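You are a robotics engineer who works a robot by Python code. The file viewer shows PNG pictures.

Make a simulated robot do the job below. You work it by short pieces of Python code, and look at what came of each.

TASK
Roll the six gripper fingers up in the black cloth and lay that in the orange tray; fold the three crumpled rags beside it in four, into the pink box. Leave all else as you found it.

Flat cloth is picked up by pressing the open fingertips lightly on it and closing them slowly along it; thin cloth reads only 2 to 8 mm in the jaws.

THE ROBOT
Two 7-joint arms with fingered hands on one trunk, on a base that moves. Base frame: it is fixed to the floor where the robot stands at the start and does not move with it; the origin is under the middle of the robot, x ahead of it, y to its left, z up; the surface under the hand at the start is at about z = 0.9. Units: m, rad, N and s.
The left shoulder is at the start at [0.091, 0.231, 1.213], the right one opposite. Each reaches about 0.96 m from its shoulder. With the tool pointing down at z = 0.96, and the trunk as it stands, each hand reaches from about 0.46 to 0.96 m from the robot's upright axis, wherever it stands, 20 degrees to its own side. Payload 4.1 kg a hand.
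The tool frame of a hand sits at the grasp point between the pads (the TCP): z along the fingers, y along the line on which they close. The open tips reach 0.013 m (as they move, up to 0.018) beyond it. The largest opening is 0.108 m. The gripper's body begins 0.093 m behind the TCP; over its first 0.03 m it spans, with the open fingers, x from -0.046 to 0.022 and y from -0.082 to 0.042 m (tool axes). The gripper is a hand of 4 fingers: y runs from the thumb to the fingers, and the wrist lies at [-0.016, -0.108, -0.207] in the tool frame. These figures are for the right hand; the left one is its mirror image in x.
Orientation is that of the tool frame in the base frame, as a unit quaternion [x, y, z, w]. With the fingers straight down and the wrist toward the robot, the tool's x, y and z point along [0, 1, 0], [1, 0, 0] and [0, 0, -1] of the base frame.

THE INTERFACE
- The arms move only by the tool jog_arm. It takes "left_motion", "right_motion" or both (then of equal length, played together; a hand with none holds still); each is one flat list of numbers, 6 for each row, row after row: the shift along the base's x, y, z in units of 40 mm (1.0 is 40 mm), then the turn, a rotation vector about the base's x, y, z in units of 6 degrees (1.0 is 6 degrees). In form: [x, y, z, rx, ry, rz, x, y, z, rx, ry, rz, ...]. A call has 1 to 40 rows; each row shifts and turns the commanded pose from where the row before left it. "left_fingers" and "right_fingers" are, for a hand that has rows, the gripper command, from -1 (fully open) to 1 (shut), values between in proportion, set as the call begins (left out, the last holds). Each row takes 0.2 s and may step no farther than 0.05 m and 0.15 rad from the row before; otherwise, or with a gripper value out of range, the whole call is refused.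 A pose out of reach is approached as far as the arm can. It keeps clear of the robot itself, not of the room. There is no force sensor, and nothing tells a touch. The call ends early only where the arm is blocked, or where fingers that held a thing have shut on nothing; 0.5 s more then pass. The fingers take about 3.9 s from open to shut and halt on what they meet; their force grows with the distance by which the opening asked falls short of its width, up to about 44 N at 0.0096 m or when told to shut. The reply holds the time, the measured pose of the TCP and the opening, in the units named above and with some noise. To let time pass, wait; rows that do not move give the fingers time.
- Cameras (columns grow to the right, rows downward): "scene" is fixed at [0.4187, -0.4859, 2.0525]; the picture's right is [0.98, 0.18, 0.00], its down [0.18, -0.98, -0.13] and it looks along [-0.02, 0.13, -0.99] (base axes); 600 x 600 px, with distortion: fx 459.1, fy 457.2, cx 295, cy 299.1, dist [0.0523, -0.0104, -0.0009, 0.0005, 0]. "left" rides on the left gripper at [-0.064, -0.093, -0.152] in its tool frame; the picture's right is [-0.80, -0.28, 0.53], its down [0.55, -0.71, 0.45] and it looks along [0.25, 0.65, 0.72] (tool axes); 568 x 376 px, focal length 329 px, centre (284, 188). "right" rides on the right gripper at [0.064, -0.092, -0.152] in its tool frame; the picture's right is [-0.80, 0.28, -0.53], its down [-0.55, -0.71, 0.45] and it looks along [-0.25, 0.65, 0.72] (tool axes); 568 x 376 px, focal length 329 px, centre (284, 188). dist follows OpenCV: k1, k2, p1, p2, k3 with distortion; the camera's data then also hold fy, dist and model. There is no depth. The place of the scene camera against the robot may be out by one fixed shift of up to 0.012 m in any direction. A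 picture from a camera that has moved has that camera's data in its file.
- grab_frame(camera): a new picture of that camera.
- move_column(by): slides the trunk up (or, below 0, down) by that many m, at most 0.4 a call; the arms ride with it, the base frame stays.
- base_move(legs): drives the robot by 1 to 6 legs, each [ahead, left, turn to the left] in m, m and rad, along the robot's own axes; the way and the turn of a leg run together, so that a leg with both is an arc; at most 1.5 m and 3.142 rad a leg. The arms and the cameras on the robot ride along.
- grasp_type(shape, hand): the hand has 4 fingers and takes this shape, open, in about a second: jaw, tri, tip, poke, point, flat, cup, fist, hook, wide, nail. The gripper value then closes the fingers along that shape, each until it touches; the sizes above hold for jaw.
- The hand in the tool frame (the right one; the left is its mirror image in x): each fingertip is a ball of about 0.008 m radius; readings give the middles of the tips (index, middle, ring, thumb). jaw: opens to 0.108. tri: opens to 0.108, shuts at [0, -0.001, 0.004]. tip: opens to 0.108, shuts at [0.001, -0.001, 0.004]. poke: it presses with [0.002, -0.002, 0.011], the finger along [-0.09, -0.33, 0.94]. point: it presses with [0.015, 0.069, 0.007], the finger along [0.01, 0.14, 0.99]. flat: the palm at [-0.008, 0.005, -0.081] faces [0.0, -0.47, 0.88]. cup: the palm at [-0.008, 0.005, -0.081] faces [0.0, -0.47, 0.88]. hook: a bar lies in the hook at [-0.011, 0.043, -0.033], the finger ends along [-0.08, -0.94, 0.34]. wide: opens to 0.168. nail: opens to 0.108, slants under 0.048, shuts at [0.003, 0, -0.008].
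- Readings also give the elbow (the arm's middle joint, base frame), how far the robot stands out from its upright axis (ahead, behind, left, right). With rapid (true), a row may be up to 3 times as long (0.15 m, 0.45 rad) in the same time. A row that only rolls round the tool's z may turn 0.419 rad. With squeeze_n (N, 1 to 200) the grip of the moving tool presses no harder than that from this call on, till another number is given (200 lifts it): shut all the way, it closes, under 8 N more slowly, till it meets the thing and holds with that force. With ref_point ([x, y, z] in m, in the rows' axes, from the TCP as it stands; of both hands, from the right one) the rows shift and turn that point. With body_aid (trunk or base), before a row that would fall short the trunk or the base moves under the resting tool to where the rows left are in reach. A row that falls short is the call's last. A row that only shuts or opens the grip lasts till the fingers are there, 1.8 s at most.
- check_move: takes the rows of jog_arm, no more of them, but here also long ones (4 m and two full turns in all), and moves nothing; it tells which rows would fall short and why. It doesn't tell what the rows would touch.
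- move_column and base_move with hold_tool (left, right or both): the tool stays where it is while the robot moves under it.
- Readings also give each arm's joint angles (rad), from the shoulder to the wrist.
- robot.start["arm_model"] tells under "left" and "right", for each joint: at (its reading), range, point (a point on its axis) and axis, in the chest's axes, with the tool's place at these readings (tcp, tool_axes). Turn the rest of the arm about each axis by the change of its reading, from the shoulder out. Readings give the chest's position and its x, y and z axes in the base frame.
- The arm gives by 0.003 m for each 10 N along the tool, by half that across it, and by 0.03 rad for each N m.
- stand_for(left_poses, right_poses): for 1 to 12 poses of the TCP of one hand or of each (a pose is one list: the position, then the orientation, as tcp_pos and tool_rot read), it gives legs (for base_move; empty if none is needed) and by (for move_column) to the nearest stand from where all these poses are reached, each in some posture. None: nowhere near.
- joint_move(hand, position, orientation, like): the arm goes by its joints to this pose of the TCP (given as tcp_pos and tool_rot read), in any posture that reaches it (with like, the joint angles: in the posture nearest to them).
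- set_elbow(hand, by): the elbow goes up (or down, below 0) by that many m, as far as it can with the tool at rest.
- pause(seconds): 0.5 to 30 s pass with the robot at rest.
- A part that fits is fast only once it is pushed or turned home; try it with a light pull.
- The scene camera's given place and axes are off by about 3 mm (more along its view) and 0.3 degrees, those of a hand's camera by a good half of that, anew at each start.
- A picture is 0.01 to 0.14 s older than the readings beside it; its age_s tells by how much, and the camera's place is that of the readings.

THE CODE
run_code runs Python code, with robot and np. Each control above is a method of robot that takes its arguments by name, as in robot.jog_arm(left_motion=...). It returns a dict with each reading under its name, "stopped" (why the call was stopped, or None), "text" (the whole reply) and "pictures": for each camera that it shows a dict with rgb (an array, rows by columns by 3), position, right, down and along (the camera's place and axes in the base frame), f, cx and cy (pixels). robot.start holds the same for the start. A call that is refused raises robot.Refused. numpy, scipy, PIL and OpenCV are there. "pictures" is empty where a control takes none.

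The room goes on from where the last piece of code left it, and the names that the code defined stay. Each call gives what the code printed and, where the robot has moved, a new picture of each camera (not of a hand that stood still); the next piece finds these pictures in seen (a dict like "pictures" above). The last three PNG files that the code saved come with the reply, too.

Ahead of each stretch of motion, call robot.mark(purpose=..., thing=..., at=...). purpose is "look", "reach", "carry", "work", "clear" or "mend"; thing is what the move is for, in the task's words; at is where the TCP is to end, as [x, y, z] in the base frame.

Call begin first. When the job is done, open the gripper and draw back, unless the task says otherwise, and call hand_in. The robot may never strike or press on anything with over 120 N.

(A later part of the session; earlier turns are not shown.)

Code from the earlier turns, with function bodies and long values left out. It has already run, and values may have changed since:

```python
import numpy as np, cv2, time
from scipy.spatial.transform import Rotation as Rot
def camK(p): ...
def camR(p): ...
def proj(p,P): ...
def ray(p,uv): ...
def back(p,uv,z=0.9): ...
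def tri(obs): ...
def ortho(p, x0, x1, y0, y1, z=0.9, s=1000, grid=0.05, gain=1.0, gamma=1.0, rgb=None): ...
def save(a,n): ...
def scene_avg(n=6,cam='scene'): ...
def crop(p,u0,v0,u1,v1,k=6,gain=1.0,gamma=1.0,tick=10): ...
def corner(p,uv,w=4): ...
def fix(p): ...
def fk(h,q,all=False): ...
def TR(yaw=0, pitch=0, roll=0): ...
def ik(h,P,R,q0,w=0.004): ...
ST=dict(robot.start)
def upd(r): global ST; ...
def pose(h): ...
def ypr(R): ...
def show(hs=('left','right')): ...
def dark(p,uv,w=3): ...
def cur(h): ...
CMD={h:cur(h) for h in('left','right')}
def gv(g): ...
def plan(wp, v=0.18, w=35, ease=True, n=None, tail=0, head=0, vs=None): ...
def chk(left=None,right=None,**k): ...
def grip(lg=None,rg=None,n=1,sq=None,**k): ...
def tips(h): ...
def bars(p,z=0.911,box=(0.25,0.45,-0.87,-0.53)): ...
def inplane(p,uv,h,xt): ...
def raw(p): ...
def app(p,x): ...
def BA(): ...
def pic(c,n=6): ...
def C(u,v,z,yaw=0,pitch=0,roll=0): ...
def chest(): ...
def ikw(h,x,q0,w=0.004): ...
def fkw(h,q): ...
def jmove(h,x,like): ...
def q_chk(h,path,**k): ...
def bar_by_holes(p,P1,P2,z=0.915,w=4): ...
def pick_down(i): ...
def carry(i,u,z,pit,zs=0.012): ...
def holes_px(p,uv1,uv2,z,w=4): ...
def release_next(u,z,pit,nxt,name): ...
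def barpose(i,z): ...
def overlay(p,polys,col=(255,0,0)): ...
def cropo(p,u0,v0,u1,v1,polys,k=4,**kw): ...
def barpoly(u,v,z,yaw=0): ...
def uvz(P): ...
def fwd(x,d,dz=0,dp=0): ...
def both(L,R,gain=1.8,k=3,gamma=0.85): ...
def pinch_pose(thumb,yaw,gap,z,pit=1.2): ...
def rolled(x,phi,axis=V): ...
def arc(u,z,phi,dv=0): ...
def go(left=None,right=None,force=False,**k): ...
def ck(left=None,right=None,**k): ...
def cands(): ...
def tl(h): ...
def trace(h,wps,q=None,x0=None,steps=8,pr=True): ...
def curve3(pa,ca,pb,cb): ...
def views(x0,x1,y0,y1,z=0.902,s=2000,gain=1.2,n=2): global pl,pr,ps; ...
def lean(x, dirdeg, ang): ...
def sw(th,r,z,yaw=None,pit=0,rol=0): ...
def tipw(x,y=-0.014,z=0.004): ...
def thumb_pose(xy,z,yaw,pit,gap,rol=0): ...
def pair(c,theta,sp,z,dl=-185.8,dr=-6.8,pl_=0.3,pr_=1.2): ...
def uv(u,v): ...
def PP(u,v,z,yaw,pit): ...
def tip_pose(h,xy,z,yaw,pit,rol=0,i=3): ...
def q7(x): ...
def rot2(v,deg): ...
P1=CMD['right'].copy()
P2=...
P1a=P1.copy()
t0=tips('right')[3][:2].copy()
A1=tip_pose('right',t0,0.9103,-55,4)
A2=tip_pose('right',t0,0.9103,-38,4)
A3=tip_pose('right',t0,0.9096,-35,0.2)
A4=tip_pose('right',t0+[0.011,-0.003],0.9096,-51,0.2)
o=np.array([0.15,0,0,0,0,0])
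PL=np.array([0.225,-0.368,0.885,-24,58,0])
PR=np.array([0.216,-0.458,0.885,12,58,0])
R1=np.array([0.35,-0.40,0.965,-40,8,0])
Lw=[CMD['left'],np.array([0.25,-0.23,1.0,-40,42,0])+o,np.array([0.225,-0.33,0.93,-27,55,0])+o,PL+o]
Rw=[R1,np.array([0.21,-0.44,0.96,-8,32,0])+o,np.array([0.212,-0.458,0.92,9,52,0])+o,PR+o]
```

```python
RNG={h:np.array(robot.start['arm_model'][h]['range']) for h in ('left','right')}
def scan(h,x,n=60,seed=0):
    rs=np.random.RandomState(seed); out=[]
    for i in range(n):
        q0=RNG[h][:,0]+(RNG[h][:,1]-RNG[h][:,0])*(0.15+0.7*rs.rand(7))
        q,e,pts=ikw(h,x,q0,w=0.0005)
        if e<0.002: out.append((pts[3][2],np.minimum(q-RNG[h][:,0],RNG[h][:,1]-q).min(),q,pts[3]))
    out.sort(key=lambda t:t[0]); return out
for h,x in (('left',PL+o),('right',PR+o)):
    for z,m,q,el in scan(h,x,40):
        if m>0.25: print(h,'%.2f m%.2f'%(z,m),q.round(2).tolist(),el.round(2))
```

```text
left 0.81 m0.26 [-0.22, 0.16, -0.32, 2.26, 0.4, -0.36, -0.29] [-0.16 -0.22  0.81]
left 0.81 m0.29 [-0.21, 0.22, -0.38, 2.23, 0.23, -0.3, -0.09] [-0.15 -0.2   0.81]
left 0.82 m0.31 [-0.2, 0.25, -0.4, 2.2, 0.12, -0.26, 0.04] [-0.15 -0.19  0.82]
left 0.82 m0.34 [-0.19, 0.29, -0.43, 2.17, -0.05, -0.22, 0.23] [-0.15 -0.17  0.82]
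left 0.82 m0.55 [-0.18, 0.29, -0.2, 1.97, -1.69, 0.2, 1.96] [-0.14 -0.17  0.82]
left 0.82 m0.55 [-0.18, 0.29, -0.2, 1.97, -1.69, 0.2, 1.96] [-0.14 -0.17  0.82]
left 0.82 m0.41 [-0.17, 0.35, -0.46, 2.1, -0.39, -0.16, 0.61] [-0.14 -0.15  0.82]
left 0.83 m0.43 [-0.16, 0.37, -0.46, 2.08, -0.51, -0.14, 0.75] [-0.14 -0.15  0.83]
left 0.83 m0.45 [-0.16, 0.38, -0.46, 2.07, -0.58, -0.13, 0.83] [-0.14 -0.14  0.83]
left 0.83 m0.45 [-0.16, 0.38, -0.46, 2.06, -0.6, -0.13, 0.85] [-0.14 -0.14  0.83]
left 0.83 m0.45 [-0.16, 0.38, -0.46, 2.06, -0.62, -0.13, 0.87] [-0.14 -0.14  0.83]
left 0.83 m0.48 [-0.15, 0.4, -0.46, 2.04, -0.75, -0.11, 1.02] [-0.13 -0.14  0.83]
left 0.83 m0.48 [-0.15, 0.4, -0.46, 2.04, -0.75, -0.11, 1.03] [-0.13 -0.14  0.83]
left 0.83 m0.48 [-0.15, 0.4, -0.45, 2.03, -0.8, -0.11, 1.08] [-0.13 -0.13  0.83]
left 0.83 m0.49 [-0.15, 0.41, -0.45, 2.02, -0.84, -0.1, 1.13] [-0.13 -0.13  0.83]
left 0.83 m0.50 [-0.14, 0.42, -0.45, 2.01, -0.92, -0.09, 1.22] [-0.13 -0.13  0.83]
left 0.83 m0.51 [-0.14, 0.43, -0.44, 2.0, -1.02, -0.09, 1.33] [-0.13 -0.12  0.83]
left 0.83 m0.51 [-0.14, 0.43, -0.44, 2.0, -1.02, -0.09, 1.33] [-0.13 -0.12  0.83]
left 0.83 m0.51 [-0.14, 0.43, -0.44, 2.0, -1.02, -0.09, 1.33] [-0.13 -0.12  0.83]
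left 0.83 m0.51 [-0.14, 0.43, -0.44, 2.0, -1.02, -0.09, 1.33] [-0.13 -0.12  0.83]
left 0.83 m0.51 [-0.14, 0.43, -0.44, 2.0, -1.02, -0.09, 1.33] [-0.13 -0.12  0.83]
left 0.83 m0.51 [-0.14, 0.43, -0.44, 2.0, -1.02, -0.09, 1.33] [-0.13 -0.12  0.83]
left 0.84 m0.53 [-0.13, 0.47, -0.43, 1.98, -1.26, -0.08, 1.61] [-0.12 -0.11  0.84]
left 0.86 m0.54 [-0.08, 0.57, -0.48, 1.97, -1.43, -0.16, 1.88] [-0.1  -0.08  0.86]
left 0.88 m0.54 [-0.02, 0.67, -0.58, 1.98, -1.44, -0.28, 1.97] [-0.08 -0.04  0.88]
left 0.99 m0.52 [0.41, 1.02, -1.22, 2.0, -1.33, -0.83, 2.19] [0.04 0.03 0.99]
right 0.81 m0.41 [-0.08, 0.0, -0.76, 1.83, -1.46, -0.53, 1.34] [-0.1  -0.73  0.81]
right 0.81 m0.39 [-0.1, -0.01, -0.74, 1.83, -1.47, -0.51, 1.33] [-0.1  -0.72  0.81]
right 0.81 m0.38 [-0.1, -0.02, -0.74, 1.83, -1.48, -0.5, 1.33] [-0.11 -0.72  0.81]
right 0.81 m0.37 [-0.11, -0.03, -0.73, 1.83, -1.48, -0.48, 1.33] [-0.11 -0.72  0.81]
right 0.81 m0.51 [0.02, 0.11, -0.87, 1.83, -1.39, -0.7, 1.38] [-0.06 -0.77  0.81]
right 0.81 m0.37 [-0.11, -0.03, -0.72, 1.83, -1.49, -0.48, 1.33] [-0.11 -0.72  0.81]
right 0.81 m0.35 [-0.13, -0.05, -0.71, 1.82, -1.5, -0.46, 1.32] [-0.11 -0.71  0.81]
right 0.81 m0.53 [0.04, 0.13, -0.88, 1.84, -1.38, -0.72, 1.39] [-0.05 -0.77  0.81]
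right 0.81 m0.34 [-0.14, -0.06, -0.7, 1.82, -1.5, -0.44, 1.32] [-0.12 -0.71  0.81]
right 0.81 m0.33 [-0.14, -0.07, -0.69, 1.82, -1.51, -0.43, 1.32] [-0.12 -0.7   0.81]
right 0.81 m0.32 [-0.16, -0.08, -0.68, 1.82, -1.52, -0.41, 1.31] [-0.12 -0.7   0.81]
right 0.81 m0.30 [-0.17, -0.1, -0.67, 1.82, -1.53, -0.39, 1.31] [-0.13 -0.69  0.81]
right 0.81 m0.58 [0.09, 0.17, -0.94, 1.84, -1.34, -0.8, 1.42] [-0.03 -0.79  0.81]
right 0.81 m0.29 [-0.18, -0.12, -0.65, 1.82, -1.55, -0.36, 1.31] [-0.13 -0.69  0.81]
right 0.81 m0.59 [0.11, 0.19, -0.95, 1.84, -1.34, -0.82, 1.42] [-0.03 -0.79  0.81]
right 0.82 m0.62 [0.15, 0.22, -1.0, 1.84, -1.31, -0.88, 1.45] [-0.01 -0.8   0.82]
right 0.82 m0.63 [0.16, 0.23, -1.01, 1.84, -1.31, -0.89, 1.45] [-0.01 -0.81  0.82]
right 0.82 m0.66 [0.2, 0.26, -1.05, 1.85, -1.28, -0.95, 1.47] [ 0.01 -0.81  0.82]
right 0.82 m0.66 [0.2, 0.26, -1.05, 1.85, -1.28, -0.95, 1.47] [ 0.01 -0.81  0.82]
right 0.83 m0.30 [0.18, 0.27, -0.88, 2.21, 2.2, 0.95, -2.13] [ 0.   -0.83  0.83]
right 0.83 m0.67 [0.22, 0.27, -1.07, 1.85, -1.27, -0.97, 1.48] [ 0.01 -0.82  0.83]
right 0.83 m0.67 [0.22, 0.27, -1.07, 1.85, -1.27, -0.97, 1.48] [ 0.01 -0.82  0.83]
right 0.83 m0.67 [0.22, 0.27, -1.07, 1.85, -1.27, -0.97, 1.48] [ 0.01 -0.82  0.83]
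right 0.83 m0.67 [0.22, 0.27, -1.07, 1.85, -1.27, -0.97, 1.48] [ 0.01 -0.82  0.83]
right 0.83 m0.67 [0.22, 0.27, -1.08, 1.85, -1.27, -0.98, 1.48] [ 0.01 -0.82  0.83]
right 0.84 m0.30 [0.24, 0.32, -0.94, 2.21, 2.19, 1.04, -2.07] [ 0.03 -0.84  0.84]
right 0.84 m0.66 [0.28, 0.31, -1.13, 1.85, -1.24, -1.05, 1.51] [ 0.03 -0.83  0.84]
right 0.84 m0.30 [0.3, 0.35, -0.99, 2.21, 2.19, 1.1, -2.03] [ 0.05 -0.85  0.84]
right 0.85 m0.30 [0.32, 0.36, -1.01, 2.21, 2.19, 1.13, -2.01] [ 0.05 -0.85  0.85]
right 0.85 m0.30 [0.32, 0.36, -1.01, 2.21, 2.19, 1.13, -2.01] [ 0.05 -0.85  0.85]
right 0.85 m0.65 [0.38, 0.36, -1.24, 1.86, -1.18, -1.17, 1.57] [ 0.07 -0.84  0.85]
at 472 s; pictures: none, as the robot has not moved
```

```python
def ik_near(h,x,q0,it=60):
    c,A=chest(); P=A.T@(np.array(x[:3])-c); R=A.T@TR(*x[3:]); q=np.array(q0,float)
    for i in range(it):
        p,r,pts,axs=fk(h,q,True); e=np.r_[P-p,0.3*Rot.from_matrix(R@r.T).as_rotvec()]
        J=np.r_[np.cross(axs,p-pts).T,0.3*axs.T]; dq=J.T@np.linalg.solve(J@J.T+1e-4*np.eye(6),e)
        q=np.clip(q+dq*min(1,0.2/(np.abs(dq).max()+1e-9)),RNG[h][:,0],RNG[h][:,1])
        if np.linalg.norm(e)<1e-4: break
    return q,np.linalg.norm(e),fk(h,q,True)[2]@A.T+c
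def jpath(h,q0,q1,off=(0,0,0)):
    c,A=chest()
    for s in np.linspace(0,1,9):
        p,r,pts,axs=fk(h,np.array(q0)+(np.array(q1)-np.array(q0))*s,True)
        print('  ',(A@p+c-np.array(off)).round(3),np.round(ypr(A@r),0),'wrist',(A@pts[5]+c-np.array(off)).round(2),'elb',(A@pts[3]+c-np.array(off)).round(2))
PL=np.array([0.21,-0.366,0.90,-24,55,0]); PR=np.array([0.20,-0.458,0.90,12,55,0])
qL,e,pts=ik_near('left',PL+o,[0.41,1.02,-1.22,2.0,-1.33,-0.83,2.19]); print(qL.round(2),e,pts[3])
qR,e,pts=ik_near('right',PR+o,[0.6,0.5,-1.4,1.9,-1.0,-1.35,1.7]); print(qR.round(2),e,pts[3])
qR0=ik_near('right',R1,ST['right_joint angles'])[0]
jpath('right',qR0,qR,(0.15,0,0)); jpath('left',ST['left_joint angles'],qL,(0.15,0,0))
def tr2(h,wps,q,x0,steps=10):
    x=np.array(x0,float)
    for w in wps:
        for s in np.linspace(0,1,steps+1)[1:]: q,e,pts=ik_near(h,x+(np.array(w)-x)*s,q)
        x=np.array(w,float); print(h,x.round(2).tolist(),q.round(2).tolist(),'e %.4f'%e,pts[3].round(2))
    return q
for h,q,x0,sg in (('left',qL,PL+o,1),('right',qR,PR+o,-1)):
    y=-0.42+sg*0.043; yw=-6-sg*18
    tr2(h,[[0.43,y,0.91,yw,55,0],[0.50,y,1.0,yw,35,0],[0.58,y,1.17,yw,20,0],[0.68,y-0.06,1.17,yw,20,0],[0.80,y-0.06,1.03,yw,20,0],[0.70,y-0.06,0.93,yw,25,0]],q,x0)
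```

```text
[ 0.4   1.06 -1.22  2.1  -1.21 -0.83  2.07] 1.076179444865315e-05 [0.0336 0.0433 1.0035]
[ 0.57  0.42 -1.45  1.97 -1.01 -1.43  1.58] 3.215096323107192e-05 [ 0.1343 -0.8527  0.8931]
   [ 0.2   -0.4    0.965] [-40.   8.   0.] wrist [ 0.09 -0.33  1.15] elb [ 0.09 -0.59  1.38]
   [ 0.205 -0.362  0.932] [-24.   4.   2.] wrist [ 0.09 -0.33  1.13] elb [ 0.13 -0.62  1.32]
   [ 0.208 -0.331  0.911] [-11.   3.   7.] wrist [ 0.08 -0.35  1.11] elb [ 0.15 -0.65  1.25]
   [ 0.211 -0.312  0.901] [-1.  7. 13.] wrist [ 0.08 -0.37  1.09] elb [ 0.16 -0.69  1.18]
   [ 0.217 -0.309  0.898] [ 5. 14. 17.] wrist [ 0.07 -0.4   1.06] elb [ 0.15 -0.72  1.12]
   [ 0.223 -0.324  0.899] [ 8. 23. 19.] wrist [ 0.06 -0.43  1.03] elb [ 0.13 -0.76  1.05]
   [ 0.225 -0.356  0.9  ] [ 8. 34. 17.] wrist [ 0.04 -0.46  1.  ] elb [ 0.09 -0.79  0.99]
   [ 0.22  -0.403  0.9  ] [ 9. 45. 12.] wrist [ 0.01 -0.49  0.97] elb [ 0.04 -0.82  0.94]
   [ 0.2   -0.458  0.9  ] [12. 55. -0.] wrist [-0.02 -0.52  0.93] elb [-0.02 -0.85  0.89]
   [ 0.276 -0.148  1.031] [-55.  28.  -0.] wrist [0.18 0.02 1.16] elb [-0.07  0.03  1.38]
   [ 0.249 -0.234  1.019] [-25.  21. -45.] wrist [ 0.18 -0.03  1.11] elb [-0.04  0.03  1.35]
   [ 0.233 -0.302  1.025] [-10.  -5. -79.] wrist [ 0.17 -0.08  1.06] elb [-0.02  0.03  1.31]
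   [ 0.233 -0.342  1.032] [ -16.  -35. -114.] wrist [ 0.14 -0.13  1.01] elb [-0.    0.03  1.26]
   [ 0.244 -0.359  1.026] [ -54.  -50. -174.] wrist [ 0.12 -0.17  0.98] elb [-0.    0.04  1.21]
   [ 0.253 -0.363  0.998] [-91. -31. 129.] wrist [ 0.09 -0.21  0.95] elb [-0.01  0.04  1.15]
   [ 0.249 -0.365  0.958] [-97.   4.  98.] wrist [ 0.06 -0.23  0.94] elb [-0.03  0.04  1.1 ]
   [ 0.231 -0.368  0.922] [-81.  39.  65.] wrist [ 0.03 -0.25  0.93] elb [-0.07  0.04  1.05]
   [ 0.21  -0.366  0.9  ] [-24.  55.  -0.] wrist [ 0.01 -0.26  0.93] elb [-0.12  0.04  1.  ]
left [0.43, -0.38, 0.91, -24.0, 55.0, 0.0] [0.53, 1.0, -1.19, 1.97, -1.11, -0.75, 2.08] e 0.0001 [0.08 0.02 1.  ]
left [0.5, -0.38, 1.0, -24.0, 35.0, 0.0] [1.05, 1.13, -1.38, 2.11, -0.14, -0.77, 1.65] e 0.0000 [0.16 0.02 1.14]
left [0.58, -0.38, 1.17, -24.0, 20.0, 0.0] [1.75, 1.13, -1.6, 1.89, 0.97, -0.68, 1.14] e 0.0000 [ 0.2  -0.04  1.34]
left [0.68, -0.44, 1.17, -24.0, 20.0, 0.0] [1.78, 0.82, -1.63, 1.45, 1.16, -0.61, 0.95] e 0.0000 [ 0.26 -0.14  1.33]
left [0.8, -0.44, 1.03, -24.0, 20.0, 0.0] [1.55, 0.25, -1.26, 0.37, 1.58, -0.55, -0.05] e 0.0010 [ 0.31 -0.32  1.2 ]
left [0.7, -0.44, 0.93, -24.0, 25.0, 0.0] [1.17, 0.62, -1.29, 1.27, 0.44, -0.5, 1.07] e 0.0000 [ 0.27 -0.14  1.1 ]
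right [0.43, -0.46, 0.91, 12.0, 55.0, 0.0] [0.67, 0.45, -1.36, 1.85, -0.89, -1.3, 1.66] e 0.0000 [ 0.17 -0.86  0.92]
right [0.5, -0.46, 1.0, 12.0, 35.0, 0.0] [0.93, 0.46, -1.12, 1.97, -0.15, -1.41, 1.32] e 0.0000 [ 0.24 -0.84  1.  ]
right [0.58, -0.46, 1.17, 12.0, 20.0, 0.0] [1.34, 0.45, -0.84, 1.7, 0.53, -1.53, 1.05] e 0.0000 [ 0.31 -0.79  1.15]
right [0.68, -0.52, 1.17, 12.0, 20.0, 0.0] [1.38, 0.49, -0.82, 1.38, 0.61, -1.27, 0.85] e 0.0000 [ 0.31 -0.8   1.17]
right [0.8, -0.52, 1.03, 12.0, 20.0, 0.0] [1.48, 0.15, -0.96, 0.41, 0.79, -0.65, 0.53] e 0.0001 [ 0.3  -0.66  1.17]
right [0.7, -0.52, 0.93, 12.0, 25.0, 0.0] [1.01, 0.35, -0.91, 1.22, 0.16, -0.86, 1.0] e 0.0000 [ 0.26 -0.79  1.02]
at 472 s; pictures: none, as the robot has not moved
```

```python
robot.mark(purpose="reach",thing="overhanging end of the half-folded green rag",at=[0.21,-0.41,0.9])
go(right=[CMD['right']+[0,0,0.03,2,2,0],np.array([0.35,-0.43,1.01,-30,14,0])],v=0.10,w=25)
def base(ahead,left,turn=0,hold=None):
    k={} if hold is None else {'hold_tool':hold}
    c0={h:cur(h) for h in CMD}; r=upd(robot.base_move(legs=[[ahead,left,turn]],**k))
    for h in CMD:
        d=cur(h)-c0[h]; CMD[h][:2]+=d[:2]; CMD[h][3]+=d[3]
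    show(); return r
base(-0.18,0.003)
def jm(h,x,like):
    r=upd(robot.joint_move(hand=h,position=list(map(float,x[:3])),orientation=q7(x)[3:],like=list(map(float,like)))); CMD[h]=np.array(x,float); show(); return r
TRr=np.array([0.18,-0.475,1.0,12,45,0]); TLl=np.array([0.18,-0.24,1.02,-24,45,0])
qR,e,pts=ik_near('right',TRr,[0.8,0.5,-1.35,1.95,-0.6,-1.35,1.6]); print(qR.round(2),e,pts[3])
qL,e,pts=ik_near('left',TLl,[0.7,1.1,-1.22,2.1,-0.7,-0.83,1.9]); print(qL.round(2),e,pts[3])
jpath('right',ST['right_joint angles'],qR); jpath('left',ST['left_joint angles'],qL)
```

```text
right [0.3506, -0.4303, 1.0086, -29.9028, 14.1076, 0.0681] err [ 0.6 -0.3 -1.4  0.1  0.1  0.1] gap 0.0454 t 474.5
left [0.2522, -0.1454, 1.0303] [-54.6  28.1   0. ] gap 0.0367 q [2.11, 1.457, -2.562, 1.66, -2.628, -0.705, -1.963] elb [-0.101, 0.029, 1.385]
right [0.1752, -0.4271, 1.0093] [-29.5  14.2   0.1] gap 0.0454 q [2.236, 0.229, -1.927, 2.122, 1.426, -1.477, 2.805] elb [0.058, -0.615, 1.423]
t 476.4 stopped None base [-0.3406, -0.5168, 0.025] chest [-0.3345, -0.512, 1.1904]
[ 0.8   0.45 -1.37  2.29 -0.58 -1.71  1.37] 7.284900047384646e-05 [ 0.0335 -0.8445  0.9562]
[ 0.43  1.64 -1.01  2.31 -0.95 -0.56  2.3 ] 1.0189231086527893e-06 [-0.2098  0.1106  1.2063]
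   [ 0.172 -0.425  1.012] [-30.  14.   0.] wrist [ 0.03 -0.36  1.19] elb [ 0.06 -0.61  1.42]
   [ 0.161 -0.393  0.982] [-14.  10.  -1.] wrist [ 0.02 -0.37  1.17] elb [ 0.09 -0.63  1.37]
   [ 0.149 -0.364  0.965] [-1.  8.  0.] wrist [ 0.01 -0.38  1.15] elb [ 0.12 -0.66  1.31]
   [ 0.141 -0.345  0.96 ] [ 9. 10.  4.] wrist [ 0.   -0.4   1.14] elb [ 0.14 -0.69  1.25]
   [ 0.141 -0.337  0.966] [16. 15.  7.] wrist [-0.   -0.42  1.13] elb [ 0.14 -0.72  1.19]
   [ 0.148 -0.345  0.976] [19. 23.  8.] wrist [-0.   -0.45  1.12] elb [ 0.13 -0.76  1.12]
   [ 0.161 -0.37   0.987] [19. 30.  8.] wrist [-0.01 -0.48  1.11] elb [ 0.11 -0.79  1.06]
   [ 0.173 -0.414  0.996] [16. 38.  5.] wrist [-0.02 -0.51  1.09] elb [ 0.08 -0.82  1.01]
   [ 0.18  -0.475  1.   ] [12. 45. -0.] wrist [-0.03 -0.54  1.07] elb [ 0.03 -0.84  0.96]
   [ 0.249 -0.144  1.032] [-55.  28.   0.] wrist [0.15 0.02 1.16] elb [-0.1   0.03  1.38]
   [ 0.226 -0.22   1.039] [-18.  22. -48.] wrist [ 0.14 -0.02  1.12] elb [-0.1   0.05  1.35]
   [ 0.221 -0.263  1.069] [ -0.  -6. -84.] wrist [ 0.11 -0.05  1.08] elb [-0.1   0.06  1.32]
   [ 0.231 -0.269  1.095] [  -6.  -37. -121.] wrist [ 0.09 -0.08  1.07] elb [-0.1   0.07  1.29]
   [ 0.246 -0.252  1.1  ] [-47. -52. 176.] wrist [ 0.07 -0.11  1.06] elb [-0.12  0.08  1.26]
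   [ 0.25  -0.231  1.08 ] [-81. -31. 120.] wrist [ 0.04 -0.12  1.06] elb [-0.14  0.09  1.24]
   [ 0.238 -0.22   1.049] [-85.   2.  88.] wrist [ 0.02 -0.13  1.07] elb [-0.16  0.1   1.22]
   [ 0.211 -0.225  1.025] [-68.  33.  55.] wrist [ 0.   -0.13  1.08] elb [-0.18  0.11  1.21]
   [ 0.18 -0.24  1.02] [-24.  45.   0.] wrist [-0.02 -0.13  1.09] elb [-0.21  0.11  1.21]
at 476 s; pictures: scene, right, left
```

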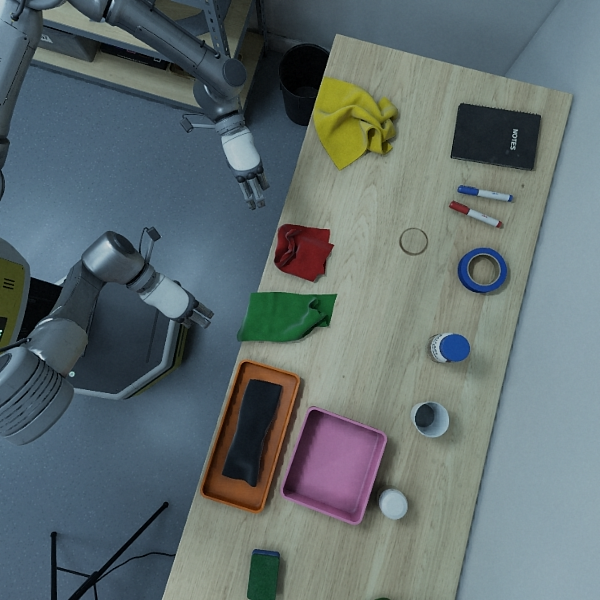

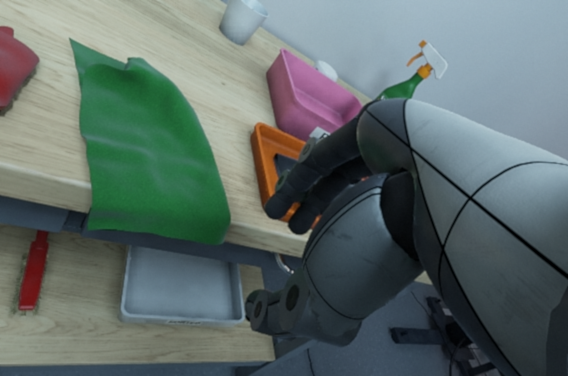

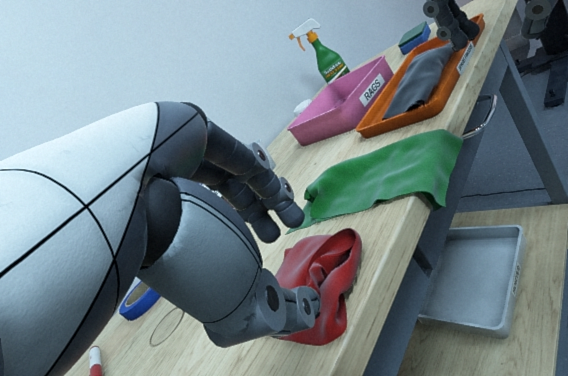

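```python
pl=pic('left',4); pr=pic('right',4); ps=pic('scene',4)
save(crop(pr,60,150,320,300,4,gain=1.5),'a.png'); save(crop(pl,380,90,520,250,6,gain=1.5),'b.png'); save(crop(ps,220,280,300,360,10,gain=1.5),'c.png')
```

```text
at 476 s; pictures: a.png, b.png, c.png
```

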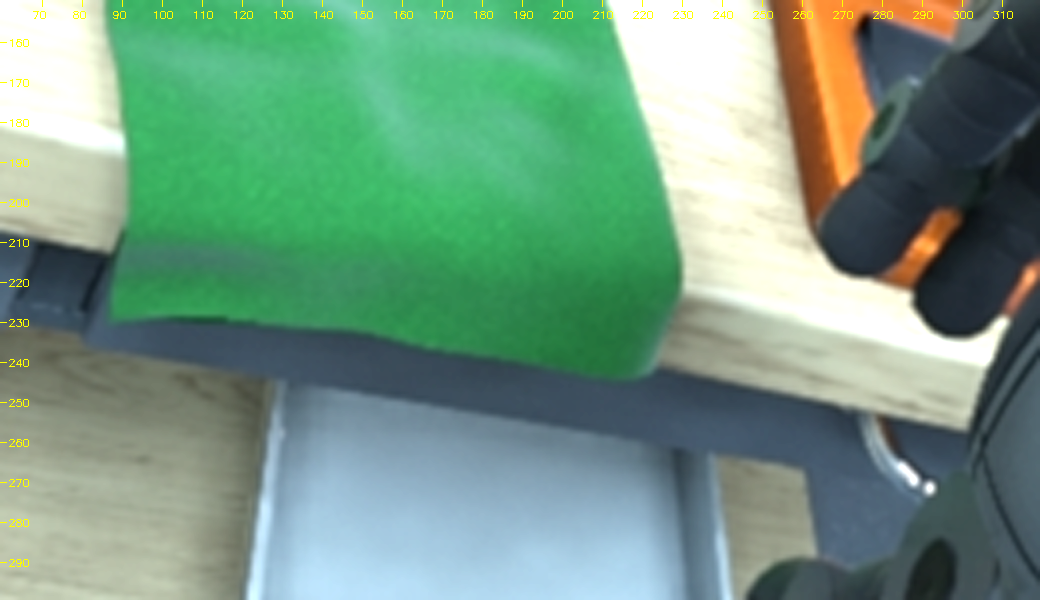

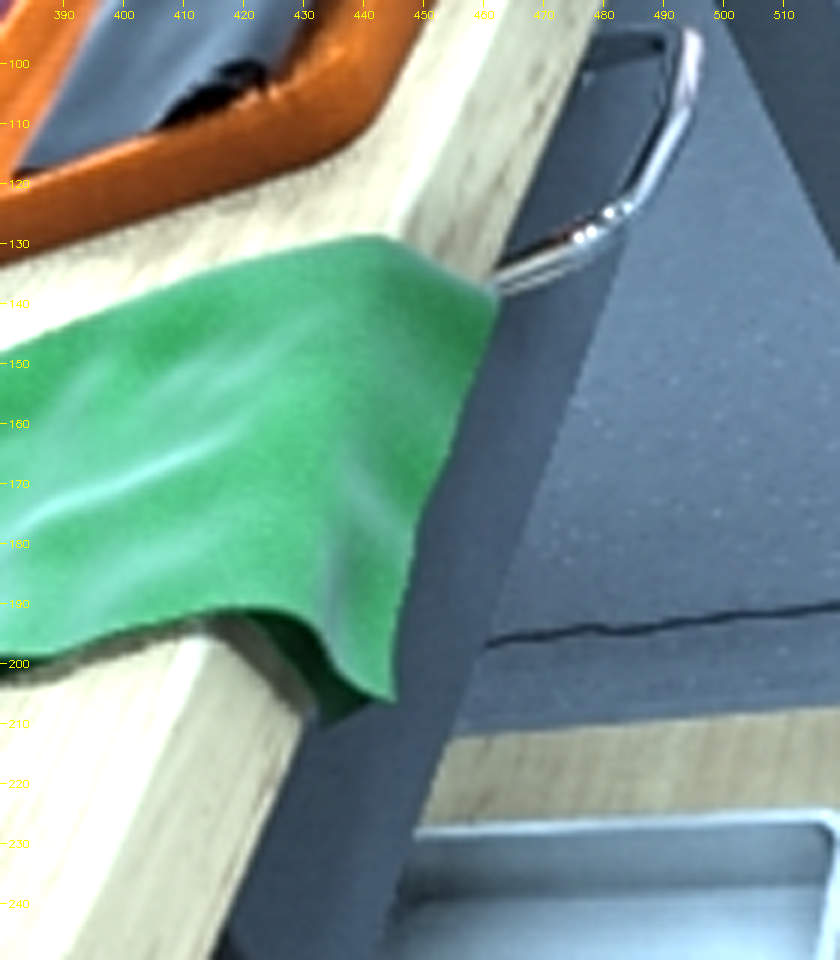

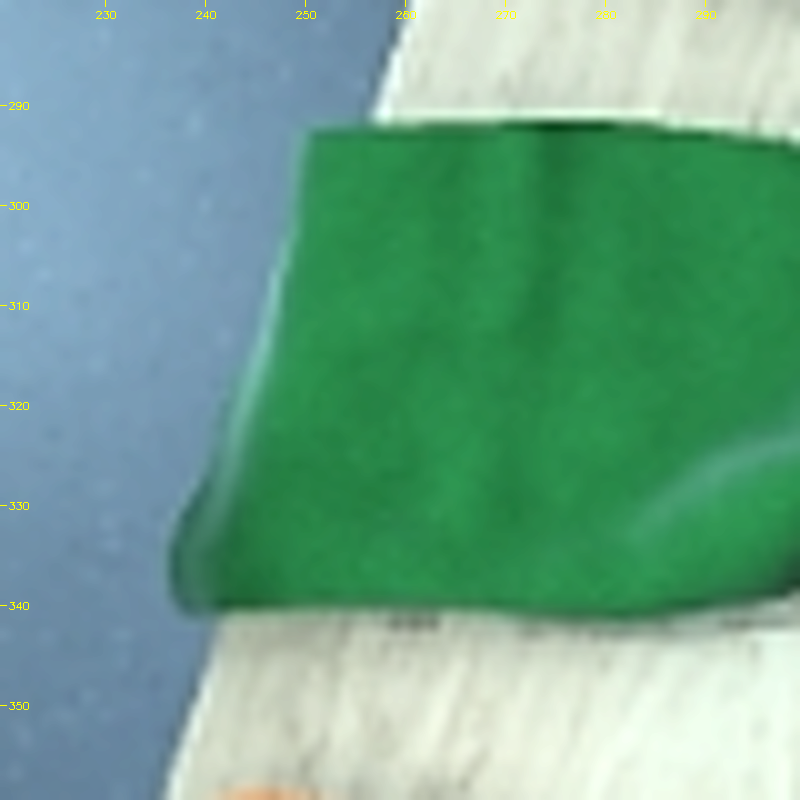

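```python
print('top corner',tri([(pr,(87.3,229.5)),(pl,(445.5,206))]))
print('fold corner',tri([(pr,(222.5,242)),(pl,(462.5,138.5))]))
e1=back(pr,(62,182),0.9)[0]; e2=back(pr,(90,187),0.9)[0]; e3=back(pr,(232,224),0.9)[0]; e4=back(pr,(300,240),0.9)[0]
e5=back(pl,(413,195),0.9)[0]; e6=back(pl,(392,248),0.9)[0]; e7=back(pl,(446,128),0.9)[0]
print(np.array([e1,e2,e3,e4,e5,e6,e7]).round(4))
def hit_plane(p,uv,P0,n):
    v=ray(p,[uv])[0]; t=(np.array(P0)-p['position'])@n/(v@n); return p['position']+t*v
n_=np.array([np.cos(np.radians(-6)),np.sin(np.radians(-6)),0]); t_=np.array([-n_[1],n_[0],0])
print('face bottom',hit_plane(pr,(86,212),e2,n_),hit_plane(pr,(226,241),e3,n_))
for y in (-0.345,-0.35,-0.355): print('lower corner',hit_plane(pl,(433.5,210.5),[0.29,y,0.9],t_), hit_plane(pl,(430.5,208.5),[0.29,y,0.9],t_),hit_plane(pl,(445.5,206),[0.29,y,0.9],t_))
```

```text
top corner (array([ 0.2701, -0.3563,  0.8691]), [0.5127797501842946, 0.3929784259672378])
fold corner (array([ 0.2647, -0.4784,  0.8784]), [1.1532797706542341, 0.9656467396077877])
[[ 0.2909 -0.3305  0.9   ]
 [ 0.2908 -0.3497  0.9   ]
 [ 0.2746 -0.4796  0.9   ]
 [ 0.2659 -0.5705  0.9   ]
 [ 0.2919 -0.3479  0.9   ]
 [ 0.2951 -0.2681  0.9   ]
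 [ 0.2764 -0.4801  0.9   ]]
face bottom [ 0.2903 -0.3546  0.8664] [ 0.2736 -0.4892  0.87  ]
lower corner [ 0.2782 -0.3438  0.8757] [ 0.2801 -0.344   0.8792] [ 0.2622 -0.3421  0.8808]
lower corner [ 0.2814 -0.3491  0.8712] [ 0.2833 -0.3493  0.8747] [ 0.265  -0.3474  0.8763]
lower corner [ 0.2845 -0.3544  0.8666] [ 0.2865 -0.3546  0.8702] [ 0.2678 -0.3527  0.8719]
at 476 s; pictures: none, as the robot has not moved
```

```python
TRr=np.array([0.185,-0.48,0.99,13,48,0]); TLl=np.array([0.19,-0.26,1.0,-27,48,0])
qR,e,pts=ik_near('right',TRr,[0.7,0.45,-1.3,2.1,-0.7,-1.5,1.4]); print(qR.round(2),e,pts[3])
qL,e,pts=ik_near('left',TLl,[0.35,1.25,-1.0,2.25,-0.9,-0.55,1.9]); print(qL.round(2),e,pts[3])
jm('right',TRr,qR)
jm('left',TLl,qL)
```

```text
[ 0.69  0.46 -1.32  2.26 -0.69 -1.56  1.33] 1.889088127879416e-05 [ 0.0015 -0.8567  0.928 ]
[ 0.21  1.43 -0.75  2.24 -0.98 -0.44  2.17] 5.479727514388574e-06 [-0.2162  0.1055  1.1227]
left [0.2536, -0.1457, 1.0295] [-54.4  28.   -0.1] gap 0.0367 q [2.108, 1.457, -2.56, 1.656, -2.63, -0.709, -1.962] elb [-0.101, 0.029, 1.385]
right [0.1849, -0.4805, 0.9897] [13.  47.8  0.2] gap 0.0454 q [0.89, 0.524, -1.511, 2.281, -0.618, -1.709, 1.532] elb [0.054, -0.866, 0.987]
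t 479.6 stopped None base [-0.3405, -0.5169, 0.025] chest [-0.333, -0.513, 1.1904]
left [0.1904, -0.2601, 0.9999] [-26.6  47.9  -0.4] gap 0.0367 q [0.131, 1.4, -0.654, 2.246, -0.953, -0.407, 2.117] elb [-0.227, 0.099, 1.112]
right [0.1853, -0.4806, 0.9899] [13.  47.8  0.2] gap 0.0454 q [0.89, 0.525, -1.51, 2.279, -0.614, -1.705, 1.532] elb [0.054, -0.866, 0.988]
t 484.0 stopped None base [-0.3405, -0.5169, 0.025] chest [-0.3338, -0.5132, 1.1906]
at 484 s; pictures: scene, right, left
```

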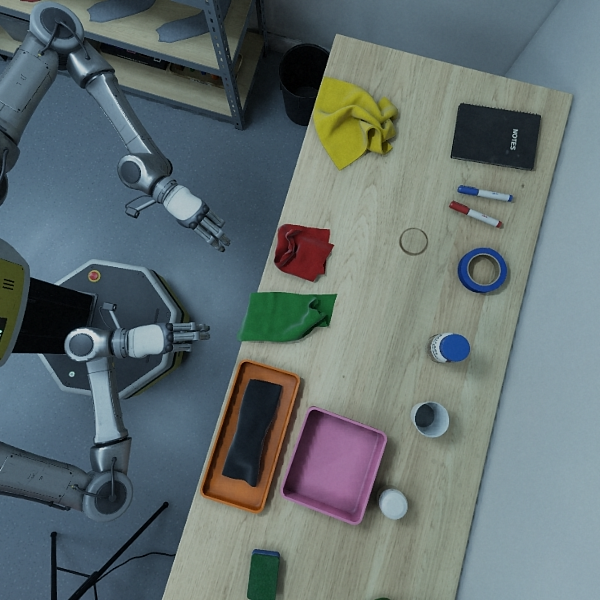

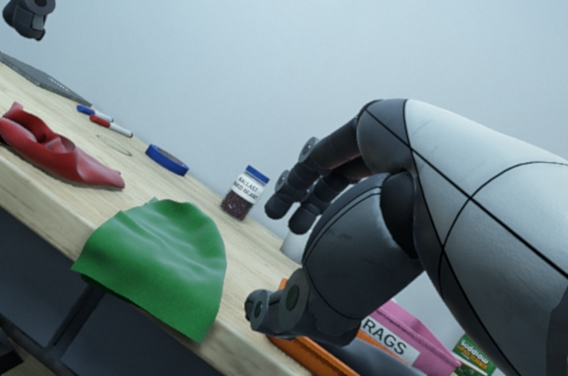

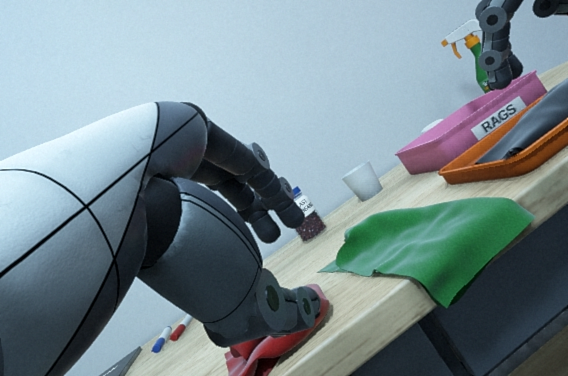

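```python
E0=np.array([0.2912,-0.349]); aN=-6.8; nE=np.array([np.cos(np.radians(aN)),np.sin(np.radians(aN))]); tE=np.array([-nE[1],nE[0]])
def sc(h,s,gap,pit,df=None,zf=None,dt=None,zt=None,yin=20):
    yaw=aN+(-yin if h=='left' else yin); R=TR(yaw,pit,0)
    th=R@np.array([0,-(gap/2+0.008),0.0032]); fi=R@np.array([0,gap/2+0.008,0.004])
    d=(df-fi[:2]@nE) if df is not None else (dt-th[:2]@nE)
    z=(zf-fi[2]) if zf is not None else (zt-th[2])
    xy=E0+nE*d+tE*(s-th[:2]@tE); return np.array([xy[0],xy[1],z,yaw,pit,0])
def edge_tips(h):
    T=tips(h); return [[round(float((p[:2]-E0)@nE),4),round(float((p[:2]-E0)@tE),4),round(float(p[2]),4)] for p in T[[0,1,3]]]
sL,sR=-0.019,-0.113
Lw=[sc('left',sL+0.02,0.055,50,df=-0.045,zf=0.965),sc('left',sL,0.055,50,df=-0.005,zf=0.935),sc('left',sL,0.055,50,df=0.011,zf=0.922)]
Rw=[sc('right',sR-0.005,0.055,50,df=-0.04,zf=0.965),sc('right',sR,0.055,50,df=0.002,zf=0.935),sc('right',sR,0.055,50,df=0.018,zf=0.922)]
print(ck(left=Lw,right=Rw,v=0.09))
go(left=Lw,right=Rw,lg=0.055,rg=0.055,vs=[0.10,0.07,0.04]); show(); print(edge_tips('left'),edge_tips('right'))
```

```text
(12, 'every row is in reach')
  left [0.2747, -0.374, 0.8976, -26.7183, 49.8238, -0.3041] err [-0.2 -0.8  0.2  0.1 -0.2 -0.3] gap 0.0537 t 487.6
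  right [0.2726, -0.4539, 0.8972, 13.0458, 49.8011, -0.1499] err [ 0.2 -0.4 -0.2 -0.2 -0.2 -0.1] gap 0.0535 t 487.6
left [0.2747, -0.374, 0.8976] [-26.7  49.8  -0.3] gap 0.0537 q [0.403, 0.922, -0.965, 1.922, -0.977, -0.492, 1.888] elb [-0.125, 0.008, 0.973]
right [0.2726, -0.4539, 0.8972] [13.  49.8 -0.1] gap 0.0535 q [0.878, 0.489, -1.545, 1.85, -0.682, -1.414, 1.785] elb [0.051, -0.855, 0.979]
t 487.6 stopped None base [-0.3405, -0.5169, 0.025] chest [-0.3331, -0.5138, 1.1912]
[[0.0087, -0.044, 0.9218], [0.014, -0.027, 0.9215], [-0.0318, -0.0173, 0.868]] [[0.0145, -0.0889, 0.9207], [0.0203, -0.1061, 0.9216], [-0.0237, -0.1157, 0.8686]]
at 488 s; pictures: scene, right, left
```

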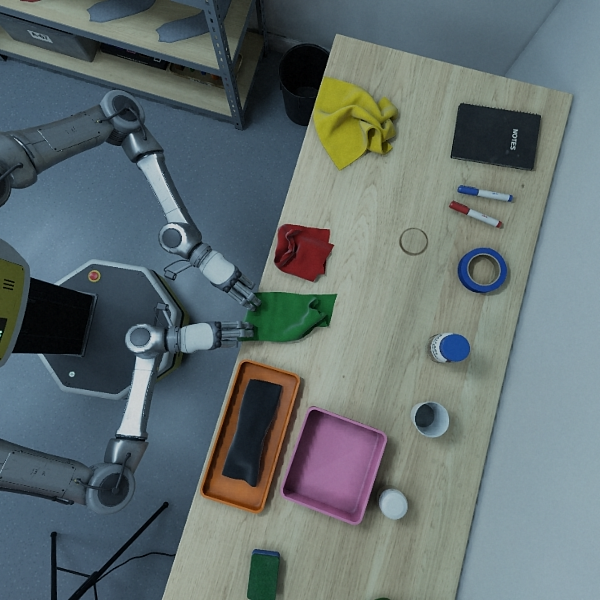

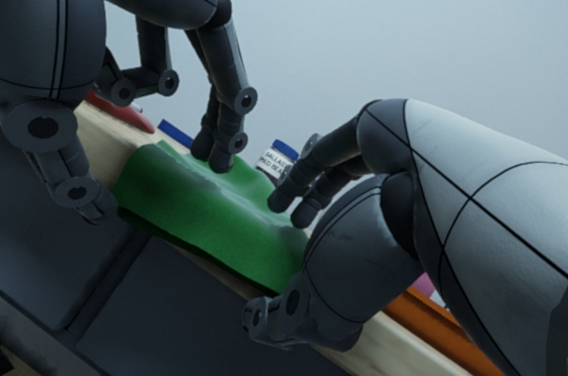

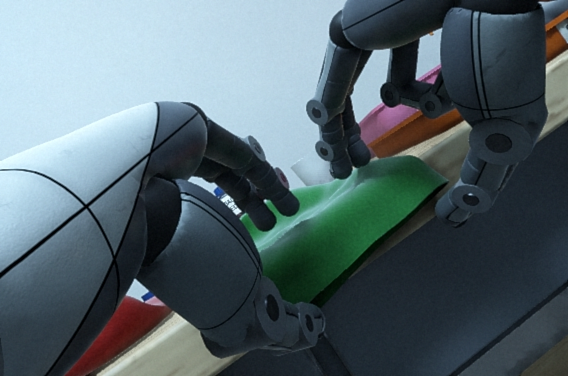

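```python
Lw=[sc('left',sL,0.054,50,df=0.011,zf=0.9092),sc('left',sL,0.054,50,df=0.029,zf=0.9092)]
Rw=[sc('right',sR,0.054,50,df=0.018,zf=0.9092),sc('right',sR,0.054,50,df=0.026,zf=0.9092)]
robot.mark(purpose="work",thing="push the green rag's overhanging end back",at=Lw[-1][:3].tolist())
go(left=Lw,right=Rw,v=0.025); print(edge_tips('left'),edge_tips('right'))
pl=pic('left',3); pr=pic('right',3); ps=pic('scene',3)
save(crop(pr,70,100,350,350,4,gain=1.8),'a.png'); save(crop(pl,220,120,500,360,4,gain=1.6),'b.png'); save(ortho(ps,0.2,0.56,-0.56,-0.26,z=0.903,s=2200,grid=0.05,gain=1.3),'c.png')
```

```text
left [0.293, -0.3768, 0.885, -26.4333, 49.7841, -0.544] err [-0.1 -1.5  0.   0.4 -0.2 -0.5] gap 0.0537 t 489.6
  right [0.2809, -0.4541, 0.8854, 13.0458, 49.8011, -0.1499] err [ 0.3  0.5  0.4 -0.2 -0.2 -0.1] gap 0.0535 t 489.6
[[0.0273, -0.0445, 0.9092], [0.0325, -0.0275, 0.9088], [-0.0134, -0.018, 0.8554]] [[0.0228, -0.0881, 0.9089], [0.0286, -0.1053, 0.9098], [-0.0154, -0.1149, 0.8568]]
at 490 s; pictures: scene, right, left, a.png, b.png, c.png
```

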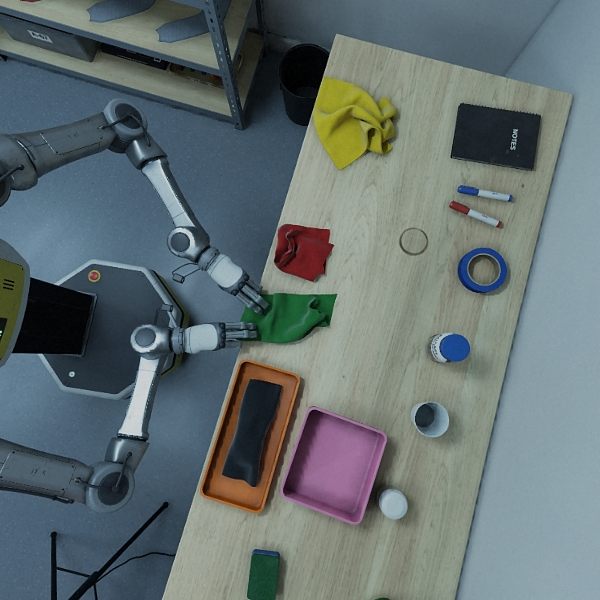

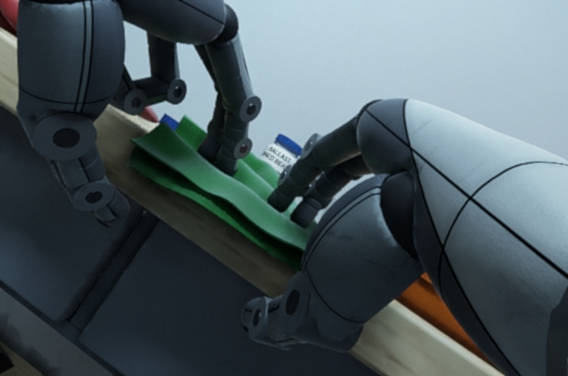

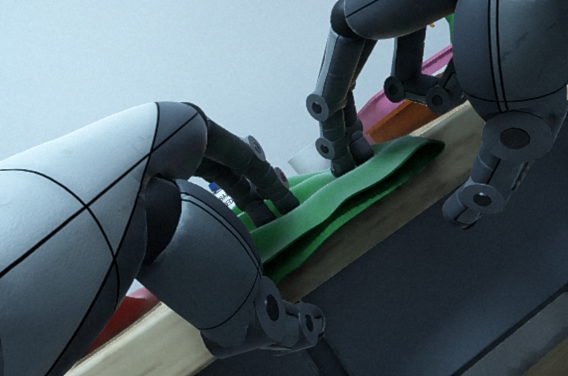

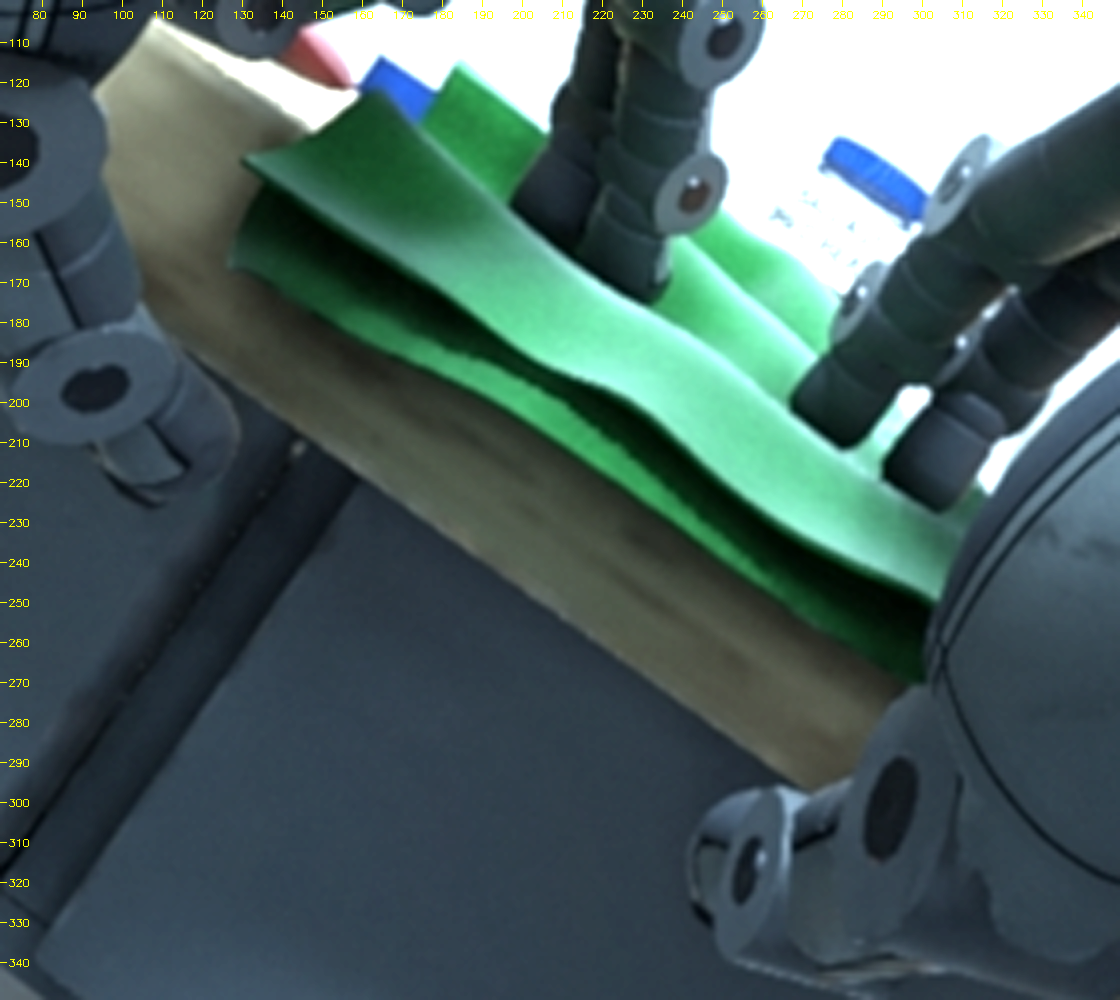

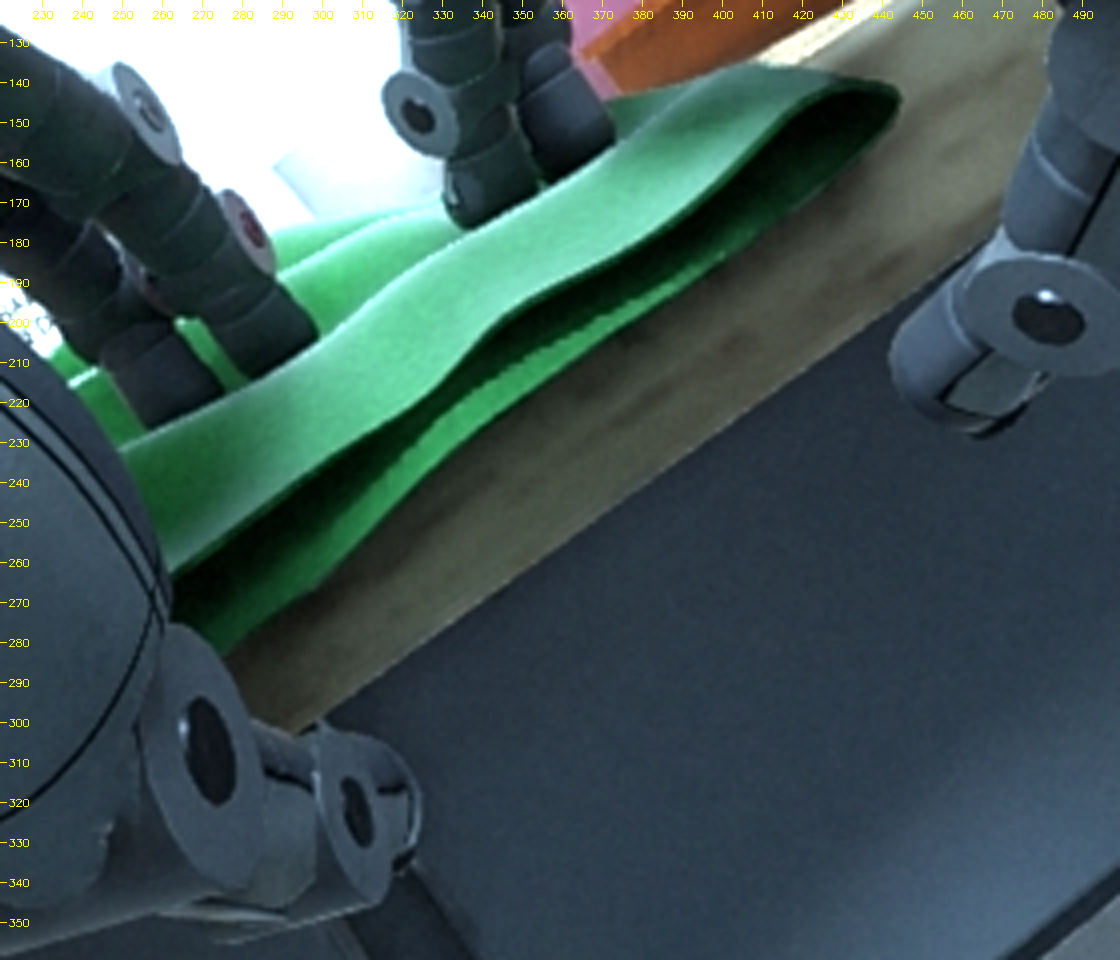

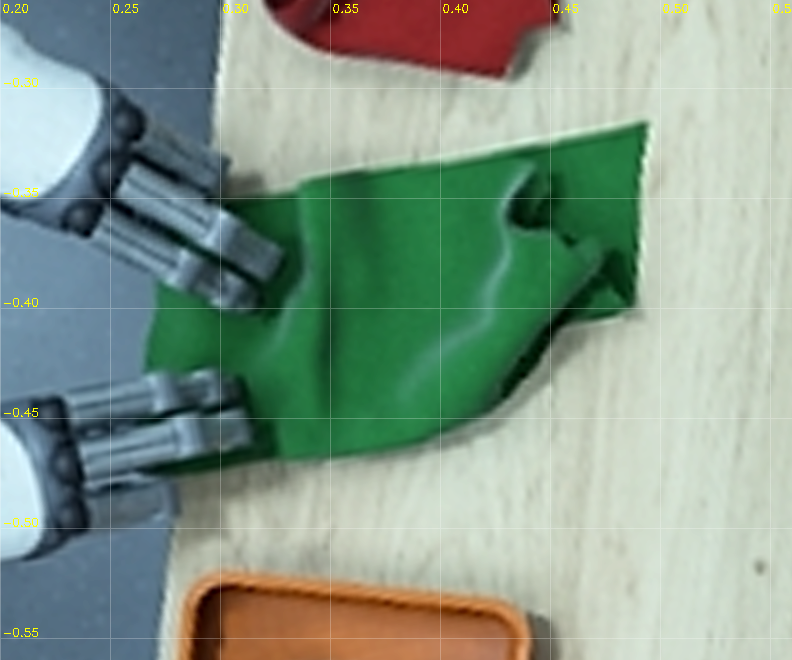

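```python
def ed(P): P=np.atleast_2d(P); return np.c_[(P[:,:2]-E0)@nE,(P[:,:2]-E0)@tE,P[:,2]].round(4)
lowR=[(127,166),(155,181),(180,193),(205,208),(228,222),(250,238),(272,255),(300,270)]
lowL=[(270,285),(280,278),(299,266),(315,248),(333,229),(360,210),(385,195),(402,183),(425,166),(441,151)]
topR=[(130,139),(160,157),(185,175),(205,190),(222,197),(240,211),(262,229),(285,240),(304,250)]
topL=[(262,263),(290,243),(322,221),(342,201),(365,188),(390,173),(410,154),(428,143),(438,140)]
def match(pa,A,pb,B):
    B=np.array(B,float); Bs=np.concatenate([B[i]+(B[i+1]-B[i])*np.linspace(0,1,40)[:,None] for i in range(len(B)-1)])
    out=[]
    for a in A:
        r=[tri([(pa,a),(pb,b)]) for b in Bs[::2]]; k=int(np.argmin([x[1][0]+x[1][1] for x in r])); out.append(np.r_[ed(r[k][0])[0],r[k][1][0]])
    return np.array(out).round(4)
print(match(pr,lowR,pl,lowL)); print(match(pr,topR,pl,topL))
```

```text
[[-0.0456 -0.028   0.8852  1.1723]
 [-0.022  -0.0322  0.8823  0.0225]
 [-0.0128 -0.0435  0.8831  0.0208]
 [ 0.0125 -0.053   0.8803  0.0371]
 [ 0.0128 -0.0697  0.8813  0.0289]
 [ 0.0799 -0.0801  0.8708  0.0349]
 [ 0.0223 -0.1032  0.8787  0.035 ]
 [-0.0176 -0.1195  0.8869  0.05  ]]
[[-0.0388 -0.0178  0.8946  0.0046]
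 [-0.0633 -0.0465  0.8983  0.0498]
 [-0.0401 -0.0503  0.8956  0.0363]
 [-0.0093 -0.053   0.8917  0.0705]
 [-0.0253 -0.0668  0.8955  0.0324]
 [-0.0149 -0.0766  0.8938  0.0296]
 [ 0.1283 -0.0803  0.877   0.0367]
 [-0.0214 -0.1048  0.8954  0.0361]
 [-0.0012 -0.1166  0.8943  1.1163]]
at 490 s; pictures: none, as the robot has not moved
```

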